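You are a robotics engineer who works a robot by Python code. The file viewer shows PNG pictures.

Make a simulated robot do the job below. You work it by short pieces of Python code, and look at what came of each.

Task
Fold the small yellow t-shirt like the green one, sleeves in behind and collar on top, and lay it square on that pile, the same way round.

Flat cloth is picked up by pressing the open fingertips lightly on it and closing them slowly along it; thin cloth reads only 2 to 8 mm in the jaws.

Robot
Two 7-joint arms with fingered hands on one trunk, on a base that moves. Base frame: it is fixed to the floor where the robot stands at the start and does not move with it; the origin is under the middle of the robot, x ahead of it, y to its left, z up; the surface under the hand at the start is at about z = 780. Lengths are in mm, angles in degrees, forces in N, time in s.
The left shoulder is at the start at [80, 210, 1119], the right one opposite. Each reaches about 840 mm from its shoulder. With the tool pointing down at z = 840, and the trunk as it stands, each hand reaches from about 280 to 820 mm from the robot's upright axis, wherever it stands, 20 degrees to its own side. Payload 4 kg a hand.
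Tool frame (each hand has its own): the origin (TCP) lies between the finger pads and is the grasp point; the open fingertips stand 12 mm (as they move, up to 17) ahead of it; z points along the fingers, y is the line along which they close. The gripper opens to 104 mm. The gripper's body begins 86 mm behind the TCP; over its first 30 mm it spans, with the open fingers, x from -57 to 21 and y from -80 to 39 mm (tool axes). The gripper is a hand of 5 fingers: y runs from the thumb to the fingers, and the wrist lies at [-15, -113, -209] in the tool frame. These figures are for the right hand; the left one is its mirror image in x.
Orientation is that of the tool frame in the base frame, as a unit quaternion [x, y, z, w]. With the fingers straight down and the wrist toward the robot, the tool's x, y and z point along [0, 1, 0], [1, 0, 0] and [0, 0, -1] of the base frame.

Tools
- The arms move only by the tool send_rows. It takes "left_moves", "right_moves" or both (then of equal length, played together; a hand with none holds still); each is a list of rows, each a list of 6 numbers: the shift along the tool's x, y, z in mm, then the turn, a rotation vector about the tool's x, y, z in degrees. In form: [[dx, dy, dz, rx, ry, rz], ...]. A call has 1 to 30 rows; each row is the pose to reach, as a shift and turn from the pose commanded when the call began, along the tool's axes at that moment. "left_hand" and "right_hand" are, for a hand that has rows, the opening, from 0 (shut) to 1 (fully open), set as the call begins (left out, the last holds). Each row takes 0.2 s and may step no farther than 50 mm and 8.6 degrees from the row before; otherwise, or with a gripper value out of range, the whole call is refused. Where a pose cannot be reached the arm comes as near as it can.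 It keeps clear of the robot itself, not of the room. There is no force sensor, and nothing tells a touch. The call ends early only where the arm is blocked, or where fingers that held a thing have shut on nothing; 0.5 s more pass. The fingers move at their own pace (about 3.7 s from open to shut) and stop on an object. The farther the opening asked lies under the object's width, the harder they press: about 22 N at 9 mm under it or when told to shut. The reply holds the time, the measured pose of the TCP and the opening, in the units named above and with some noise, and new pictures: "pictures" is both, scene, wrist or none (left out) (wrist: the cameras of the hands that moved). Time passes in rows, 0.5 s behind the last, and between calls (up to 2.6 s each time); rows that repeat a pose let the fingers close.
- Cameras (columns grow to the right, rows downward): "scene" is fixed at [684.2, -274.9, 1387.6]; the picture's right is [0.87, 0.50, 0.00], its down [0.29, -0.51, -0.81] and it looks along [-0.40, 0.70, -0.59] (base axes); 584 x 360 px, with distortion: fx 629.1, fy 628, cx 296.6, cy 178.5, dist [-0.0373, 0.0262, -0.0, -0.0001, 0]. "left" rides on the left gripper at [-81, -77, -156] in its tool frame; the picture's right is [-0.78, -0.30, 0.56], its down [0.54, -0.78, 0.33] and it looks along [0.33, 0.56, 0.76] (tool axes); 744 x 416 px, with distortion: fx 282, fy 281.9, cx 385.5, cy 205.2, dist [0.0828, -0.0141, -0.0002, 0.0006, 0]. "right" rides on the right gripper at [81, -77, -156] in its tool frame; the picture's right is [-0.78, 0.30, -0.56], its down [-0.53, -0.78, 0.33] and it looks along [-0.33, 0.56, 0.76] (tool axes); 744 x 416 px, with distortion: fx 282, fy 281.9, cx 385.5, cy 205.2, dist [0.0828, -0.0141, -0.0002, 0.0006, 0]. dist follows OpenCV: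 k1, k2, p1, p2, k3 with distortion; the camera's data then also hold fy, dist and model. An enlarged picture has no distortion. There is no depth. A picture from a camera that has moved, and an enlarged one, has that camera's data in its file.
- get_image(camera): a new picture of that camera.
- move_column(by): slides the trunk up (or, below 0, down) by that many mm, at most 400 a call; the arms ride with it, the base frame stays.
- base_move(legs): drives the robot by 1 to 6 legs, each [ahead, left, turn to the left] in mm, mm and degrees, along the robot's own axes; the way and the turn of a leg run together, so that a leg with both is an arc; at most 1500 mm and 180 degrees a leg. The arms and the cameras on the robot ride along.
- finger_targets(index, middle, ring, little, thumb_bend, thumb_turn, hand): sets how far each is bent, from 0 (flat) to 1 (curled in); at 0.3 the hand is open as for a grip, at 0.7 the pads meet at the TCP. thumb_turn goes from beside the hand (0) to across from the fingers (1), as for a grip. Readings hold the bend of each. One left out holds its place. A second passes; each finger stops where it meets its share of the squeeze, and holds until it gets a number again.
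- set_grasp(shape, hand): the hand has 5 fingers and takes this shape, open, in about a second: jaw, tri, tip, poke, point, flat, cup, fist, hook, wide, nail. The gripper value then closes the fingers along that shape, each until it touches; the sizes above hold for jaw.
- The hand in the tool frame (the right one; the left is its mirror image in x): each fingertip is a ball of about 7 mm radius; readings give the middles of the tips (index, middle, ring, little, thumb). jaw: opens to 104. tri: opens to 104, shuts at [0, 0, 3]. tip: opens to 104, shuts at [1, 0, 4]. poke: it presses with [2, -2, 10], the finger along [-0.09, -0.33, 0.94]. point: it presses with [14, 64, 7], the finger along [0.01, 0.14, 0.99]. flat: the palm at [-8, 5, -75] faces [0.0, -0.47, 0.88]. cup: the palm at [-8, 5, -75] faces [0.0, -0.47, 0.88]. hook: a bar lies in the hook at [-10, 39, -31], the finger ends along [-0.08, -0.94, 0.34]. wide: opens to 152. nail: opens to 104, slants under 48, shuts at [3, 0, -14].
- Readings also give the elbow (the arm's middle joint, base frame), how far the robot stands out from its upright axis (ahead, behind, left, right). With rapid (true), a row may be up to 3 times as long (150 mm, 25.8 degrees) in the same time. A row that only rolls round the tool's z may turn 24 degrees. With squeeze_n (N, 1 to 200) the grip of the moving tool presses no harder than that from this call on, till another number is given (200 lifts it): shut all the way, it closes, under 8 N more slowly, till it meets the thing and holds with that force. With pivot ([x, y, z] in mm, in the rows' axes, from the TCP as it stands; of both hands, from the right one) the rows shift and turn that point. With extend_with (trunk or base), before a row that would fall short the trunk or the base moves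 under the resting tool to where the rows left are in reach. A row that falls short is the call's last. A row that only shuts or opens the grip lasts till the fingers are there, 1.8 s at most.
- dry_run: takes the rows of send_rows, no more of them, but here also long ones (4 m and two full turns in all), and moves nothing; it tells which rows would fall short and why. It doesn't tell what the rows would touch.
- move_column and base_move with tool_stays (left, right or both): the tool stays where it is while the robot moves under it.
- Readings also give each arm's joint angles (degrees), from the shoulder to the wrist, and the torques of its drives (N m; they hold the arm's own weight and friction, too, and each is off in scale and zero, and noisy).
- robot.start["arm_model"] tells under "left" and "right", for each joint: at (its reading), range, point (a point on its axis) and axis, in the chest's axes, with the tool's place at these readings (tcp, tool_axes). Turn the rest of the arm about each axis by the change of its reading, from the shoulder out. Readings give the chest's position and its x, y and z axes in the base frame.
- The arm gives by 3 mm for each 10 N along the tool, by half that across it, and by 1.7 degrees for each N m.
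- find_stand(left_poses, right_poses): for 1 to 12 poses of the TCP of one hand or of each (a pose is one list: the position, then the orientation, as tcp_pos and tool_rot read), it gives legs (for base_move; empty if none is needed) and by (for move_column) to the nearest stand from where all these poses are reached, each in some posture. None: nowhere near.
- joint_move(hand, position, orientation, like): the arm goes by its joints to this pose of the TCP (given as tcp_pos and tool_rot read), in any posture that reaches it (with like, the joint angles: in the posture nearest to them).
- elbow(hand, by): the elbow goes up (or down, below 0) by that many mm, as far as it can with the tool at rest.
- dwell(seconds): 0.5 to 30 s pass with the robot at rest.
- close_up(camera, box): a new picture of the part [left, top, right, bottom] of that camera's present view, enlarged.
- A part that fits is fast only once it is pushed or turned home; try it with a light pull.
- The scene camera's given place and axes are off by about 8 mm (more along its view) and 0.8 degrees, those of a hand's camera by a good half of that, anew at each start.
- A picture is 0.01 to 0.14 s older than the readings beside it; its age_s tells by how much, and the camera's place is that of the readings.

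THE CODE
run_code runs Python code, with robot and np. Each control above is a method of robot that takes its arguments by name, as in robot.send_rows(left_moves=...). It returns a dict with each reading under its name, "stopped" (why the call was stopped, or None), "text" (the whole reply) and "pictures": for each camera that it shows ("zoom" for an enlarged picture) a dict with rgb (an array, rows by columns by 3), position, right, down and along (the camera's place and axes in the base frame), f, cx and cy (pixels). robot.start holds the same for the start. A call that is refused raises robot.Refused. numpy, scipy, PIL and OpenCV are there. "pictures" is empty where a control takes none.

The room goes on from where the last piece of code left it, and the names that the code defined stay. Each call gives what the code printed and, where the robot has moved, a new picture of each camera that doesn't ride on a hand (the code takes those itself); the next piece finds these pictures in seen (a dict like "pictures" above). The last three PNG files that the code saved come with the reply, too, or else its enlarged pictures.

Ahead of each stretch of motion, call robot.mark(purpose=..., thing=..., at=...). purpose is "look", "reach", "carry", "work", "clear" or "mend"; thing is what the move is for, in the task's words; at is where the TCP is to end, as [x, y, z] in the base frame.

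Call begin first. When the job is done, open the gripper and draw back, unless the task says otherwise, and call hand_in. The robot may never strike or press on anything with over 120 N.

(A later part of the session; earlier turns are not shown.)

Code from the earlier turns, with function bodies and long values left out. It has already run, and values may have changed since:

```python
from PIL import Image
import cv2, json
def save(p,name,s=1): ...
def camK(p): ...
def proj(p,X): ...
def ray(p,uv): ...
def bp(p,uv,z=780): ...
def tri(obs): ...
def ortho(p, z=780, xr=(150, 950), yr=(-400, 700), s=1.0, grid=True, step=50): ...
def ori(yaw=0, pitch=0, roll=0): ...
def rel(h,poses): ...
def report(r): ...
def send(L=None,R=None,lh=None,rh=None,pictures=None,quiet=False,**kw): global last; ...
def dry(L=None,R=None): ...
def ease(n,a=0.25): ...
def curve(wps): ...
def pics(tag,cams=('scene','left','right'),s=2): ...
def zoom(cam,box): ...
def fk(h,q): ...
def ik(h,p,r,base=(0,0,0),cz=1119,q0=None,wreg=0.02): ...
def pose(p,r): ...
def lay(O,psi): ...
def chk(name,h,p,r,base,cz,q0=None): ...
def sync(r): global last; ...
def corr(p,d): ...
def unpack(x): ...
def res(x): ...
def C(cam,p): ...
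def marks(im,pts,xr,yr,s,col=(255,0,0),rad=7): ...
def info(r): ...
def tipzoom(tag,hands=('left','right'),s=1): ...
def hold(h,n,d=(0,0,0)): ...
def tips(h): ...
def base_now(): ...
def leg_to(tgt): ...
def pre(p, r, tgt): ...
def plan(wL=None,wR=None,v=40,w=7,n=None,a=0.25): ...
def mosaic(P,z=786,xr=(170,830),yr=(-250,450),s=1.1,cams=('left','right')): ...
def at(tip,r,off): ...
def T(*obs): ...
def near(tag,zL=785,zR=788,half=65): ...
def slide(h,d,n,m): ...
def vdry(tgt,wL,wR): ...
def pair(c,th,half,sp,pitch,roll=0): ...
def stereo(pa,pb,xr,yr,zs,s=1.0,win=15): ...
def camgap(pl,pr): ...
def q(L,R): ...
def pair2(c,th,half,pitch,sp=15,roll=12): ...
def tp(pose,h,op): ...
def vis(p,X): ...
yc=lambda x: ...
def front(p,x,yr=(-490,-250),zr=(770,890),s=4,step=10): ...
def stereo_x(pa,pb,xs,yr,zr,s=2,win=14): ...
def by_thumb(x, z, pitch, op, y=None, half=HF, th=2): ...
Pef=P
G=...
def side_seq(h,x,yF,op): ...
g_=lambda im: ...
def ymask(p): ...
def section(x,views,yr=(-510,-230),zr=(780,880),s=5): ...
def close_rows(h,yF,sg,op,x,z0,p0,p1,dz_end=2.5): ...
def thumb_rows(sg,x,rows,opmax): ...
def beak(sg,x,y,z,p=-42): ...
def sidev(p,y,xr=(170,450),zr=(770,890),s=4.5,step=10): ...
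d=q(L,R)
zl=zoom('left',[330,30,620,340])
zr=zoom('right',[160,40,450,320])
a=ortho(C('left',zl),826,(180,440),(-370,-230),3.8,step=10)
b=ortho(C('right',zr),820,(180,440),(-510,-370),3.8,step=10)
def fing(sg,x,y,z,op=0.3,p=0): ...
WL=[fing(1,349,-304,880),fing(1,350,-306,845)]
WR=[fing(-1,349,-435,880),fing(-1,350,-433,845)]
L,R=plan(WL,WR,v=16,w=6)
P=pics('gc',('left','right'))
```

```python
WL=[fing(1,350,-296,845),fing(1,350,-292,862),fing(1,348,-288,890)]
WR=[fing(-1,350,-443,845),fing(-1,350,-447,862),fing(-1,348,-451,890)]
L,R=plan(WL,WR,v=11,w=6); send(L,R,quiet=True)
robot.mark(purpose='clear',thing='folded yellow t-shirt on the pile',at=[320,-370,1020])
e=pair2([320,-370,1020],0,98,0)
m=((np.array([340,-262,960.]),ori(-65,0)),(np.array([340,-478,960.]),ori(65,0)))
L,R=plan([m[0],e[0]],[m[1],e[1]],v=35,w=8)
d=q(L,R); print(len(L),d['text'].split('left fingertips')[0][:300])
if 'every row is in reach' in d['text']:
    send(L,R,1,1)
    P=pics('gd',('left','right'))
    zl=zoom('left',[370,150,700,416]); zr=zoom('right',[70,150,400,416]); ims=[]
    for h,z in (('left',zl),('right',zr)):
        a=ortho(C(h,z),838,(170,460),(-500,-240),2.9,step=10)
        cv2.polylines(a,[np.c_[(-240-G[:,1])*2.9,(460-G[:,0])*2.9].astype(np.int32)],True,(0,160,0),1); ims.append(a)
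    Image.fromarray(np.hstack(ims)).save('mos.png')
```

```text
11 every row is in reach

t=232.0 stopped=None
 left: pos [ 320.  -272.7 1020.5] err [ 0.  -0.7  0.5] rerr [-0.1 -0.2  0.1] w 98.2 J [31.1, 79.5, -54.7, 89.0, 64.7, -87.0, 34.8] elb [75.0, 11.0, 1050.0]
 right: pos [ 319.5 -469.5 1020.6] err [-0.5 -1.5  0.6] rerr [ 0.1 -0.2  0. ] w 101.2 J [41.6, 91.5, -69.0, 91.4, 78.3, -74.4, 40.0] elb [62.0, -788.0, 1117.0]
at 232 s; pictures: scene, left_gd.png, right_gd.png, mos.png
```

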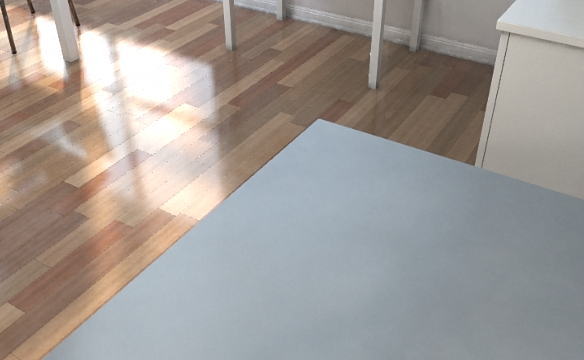

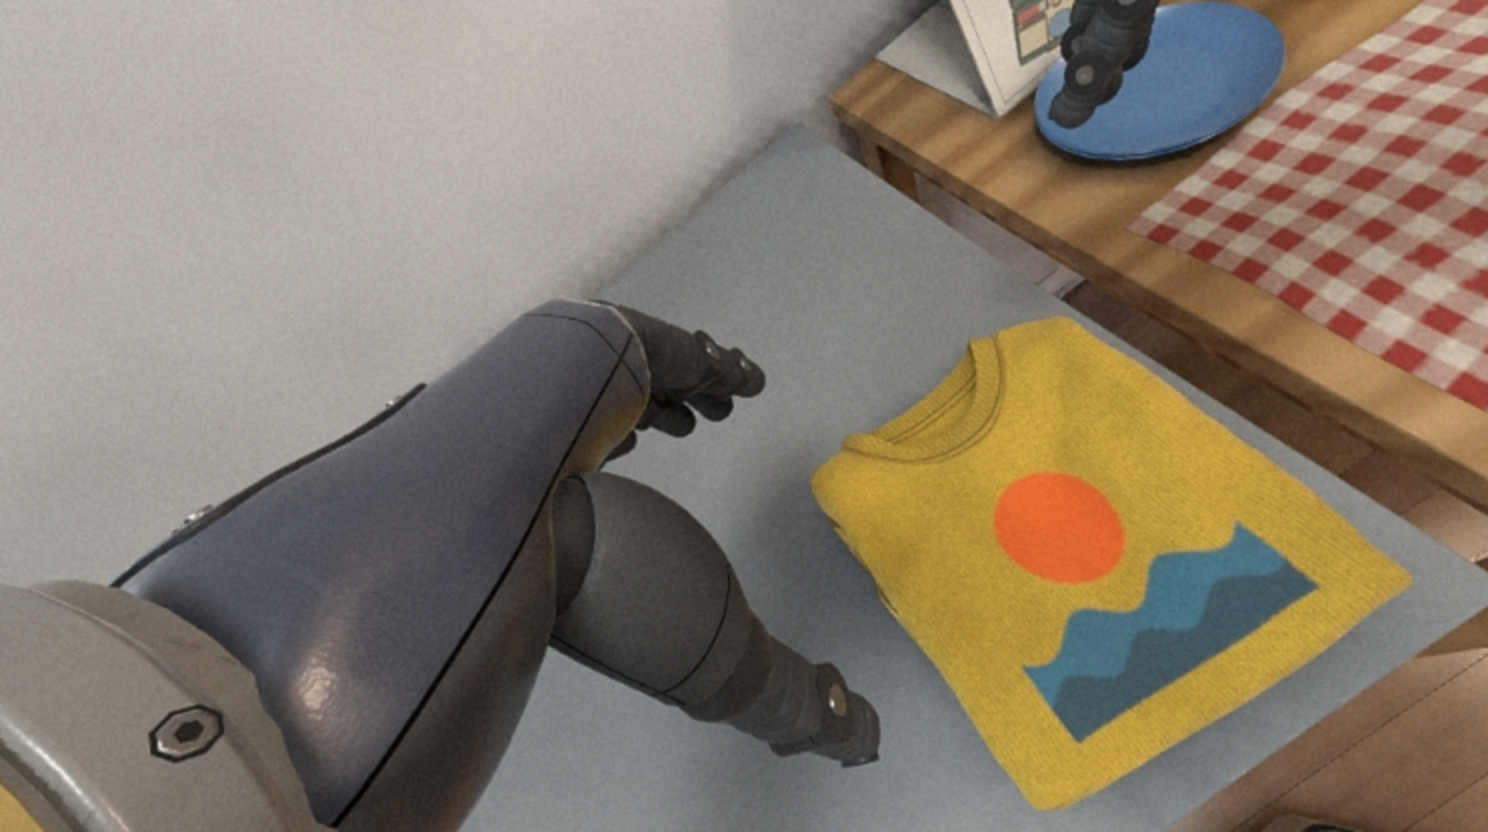

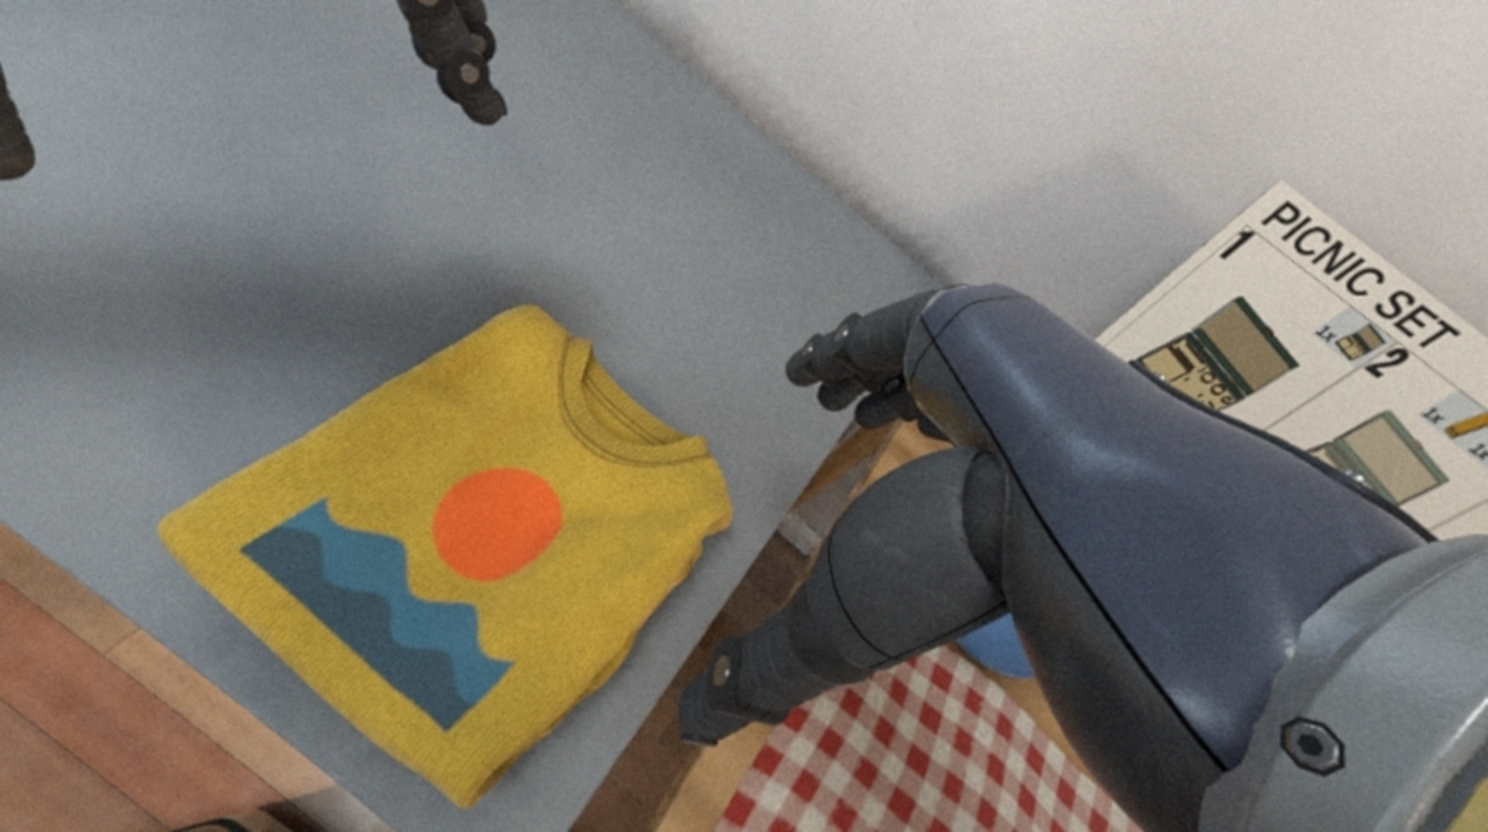

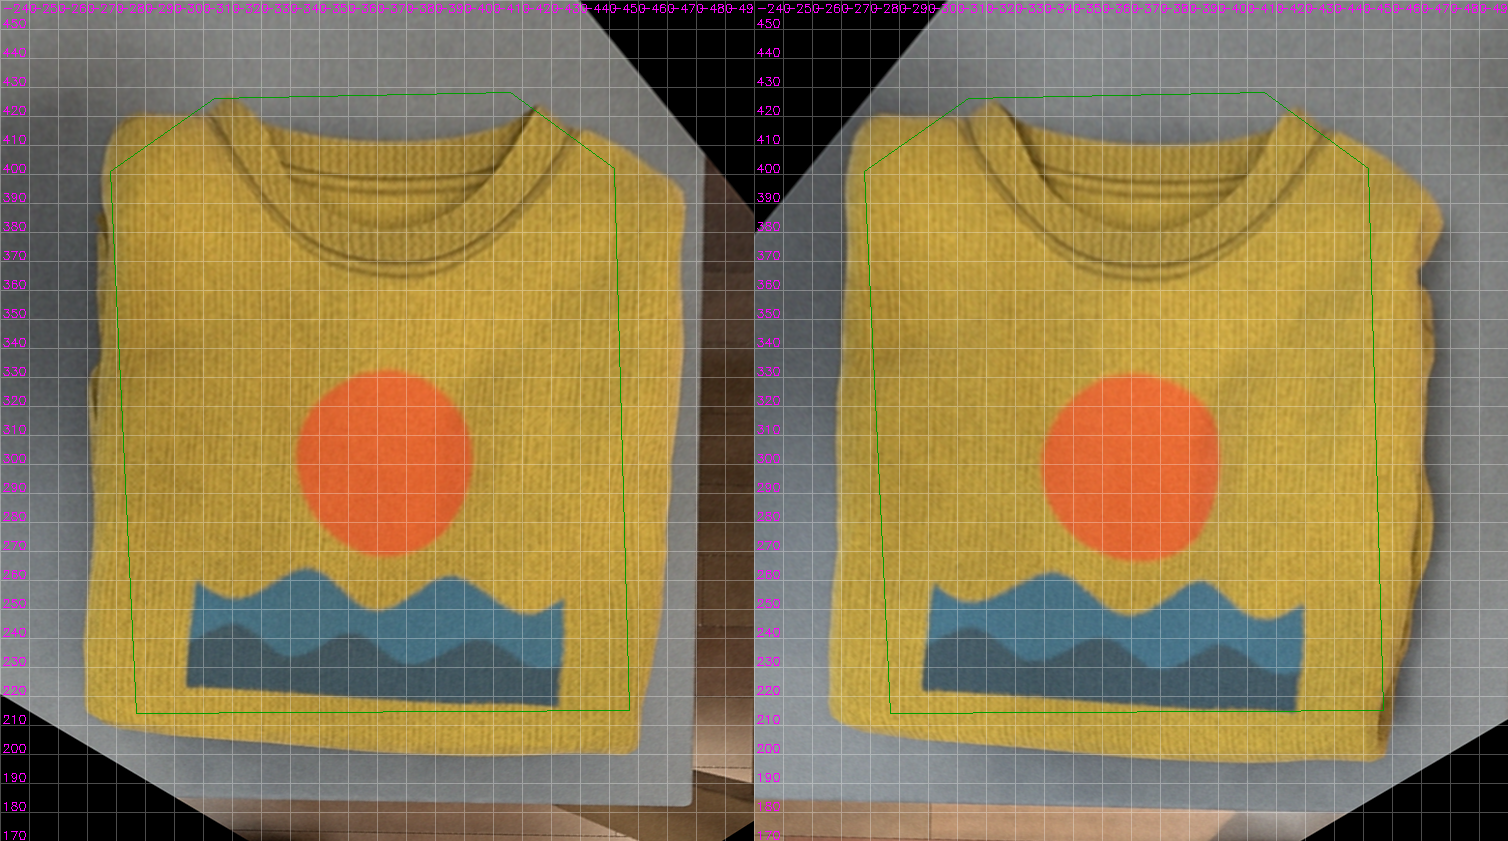

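```python
Pgd=P
Zh,Sc=stereo(C('left',zl),C('right',zr),(180,440),(-490,-250),np.arange(828,876,1.0),s=2,win=26)
for x in range(405,205,-20):
    print(x,[f"{Zh[int((440-x)*2),int((-250-y)*2)]:.0f}({Sc[int((440-x)*2),int((-250-y)*2)]:.1f})" for y in range(-290,-470,-20)])
for k,(u,v) in {'near L':((1042,809),(160,530)),'near R':((1411,579),(468,806)),'collar L':((845,437),(590,341)),'collar R':((971,341),(699,436)),'print BL':((1080,742),(240,550)),'print BR':((1319,587),(447,731))}.items(): print(k,T(('left',P['left'],u),('right',P['right'],v)))
a=g_(ortho(C('left',Pef['left']),775,(150,850),(-800,-450),1.2)); b=g_(ortho(C('left',P['left']),775,(150,850),(-800,-450),1.2))
Image.fromarray(np.hstack([a,b])).save('o3.png')
z1=zoom('left',[390,150,720,416]); Image.fromarray(z1['rgb']).resize((1488,832),Image.LANCZOS).save('z1.png')
```

```text
405 ['831(0.3)', '844(0.7)', '841(0.6)', '843(0.7)', '850(0.4)', '828(0.1)', '838(0.5)', '841(0.8)', '844(0.6)']
385 ['850(0.3)', '829(0.3)', '844(0.8)', '846(0.5)', '841(0.4)', '833(0.6)', '840(0.6)', '841(0.5)', '852(0.1)']
365 ['851(0.3)', '847(0.5)', '833(0.2)', '848(0.7)', '864(0.4)', '835(0.7)', '839(0.3)', '846(0.3)', '868(0.2)']
345 ['849(0.3)', '847(0.3)', '847(0.3)', '844(0.2)', '847(0.4)', '843(0.2)', '842(0.3)', '861(0.2)', '837(0.2)']
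325 ['829(0.3)', '851(0.3)', '830(0.3)', '843(0.5)', '839(0.2)', '840(0.3)', '841(0.2)', '848(0.2)', '837(0.3)']
305 ['856(0.4)', '849(0.3)', '828(0.3)', '844(0.3)', '844(0.1)', '835(0.2)', '830(0.2)', '861(0.1)', '837(0.3)']
285 ['855(0.3)', '848(0.3)', '846(0.3)', '847(0.4)', '870(0.1)', '837(0.3)', '866(0.2)', '834(0.3)', '828(0.2)']
265 ['831(0.3)', '850(0.3)', '841(0.5)', '850(0.5)', '860(0.2)', '832(0.5)', '851(0.2)', '834(0.2)', '831(0.3)']
245 ['851(0.5)', '851(0.7)', '854(0.5)', '837(0.5)', '845(0.3)', '834(0.5)', '857(0.5)', '849(0.6)', '871(0.3)']
225 ['852(0.5)', '852(0.5)', '875(0.4)', '875(0.5)', '875(0.3)', '833(0.2)', '854(0.2)', '850(0.7)', '836(0.2)']
near L (array([ 212.9, -272.4,  843.1]), [1.0, 1.0])
near R (array([ 201.1, -455.8,  843.3]), [1.0, 1.0])
collar L (array([ 432. , -318.7,  826.2]), [0.5, 0.5])
collar R (array([ 418.9, -423.6,  842.9]), [0.8, 0.8])
print BL (array([ 223.2, -304.9,  853.8]), [0.6, 0.6])
print BR (array([ 216.4, -427.1,  850.8]), [0.8, 0.8])
at 232 s; pictures: o3.png, z1.png
```

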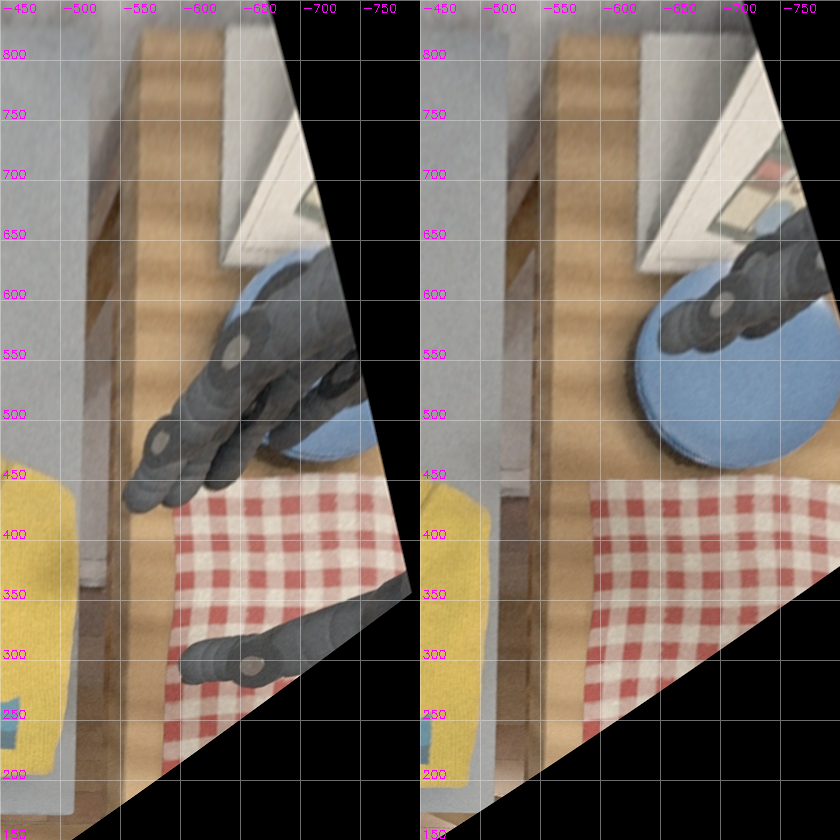

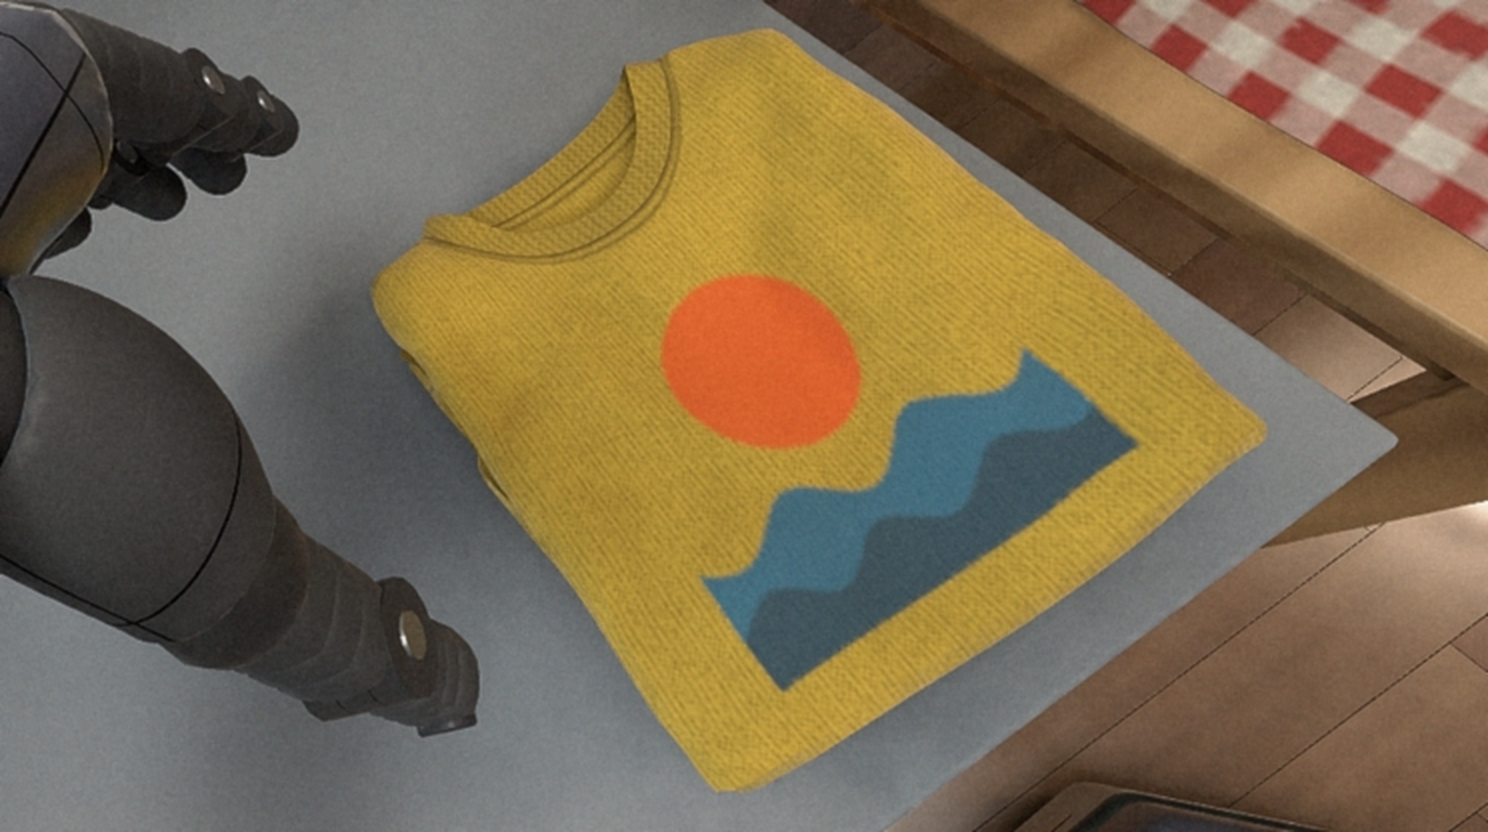

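Request:
hand_in()

```text
Handed in.
```

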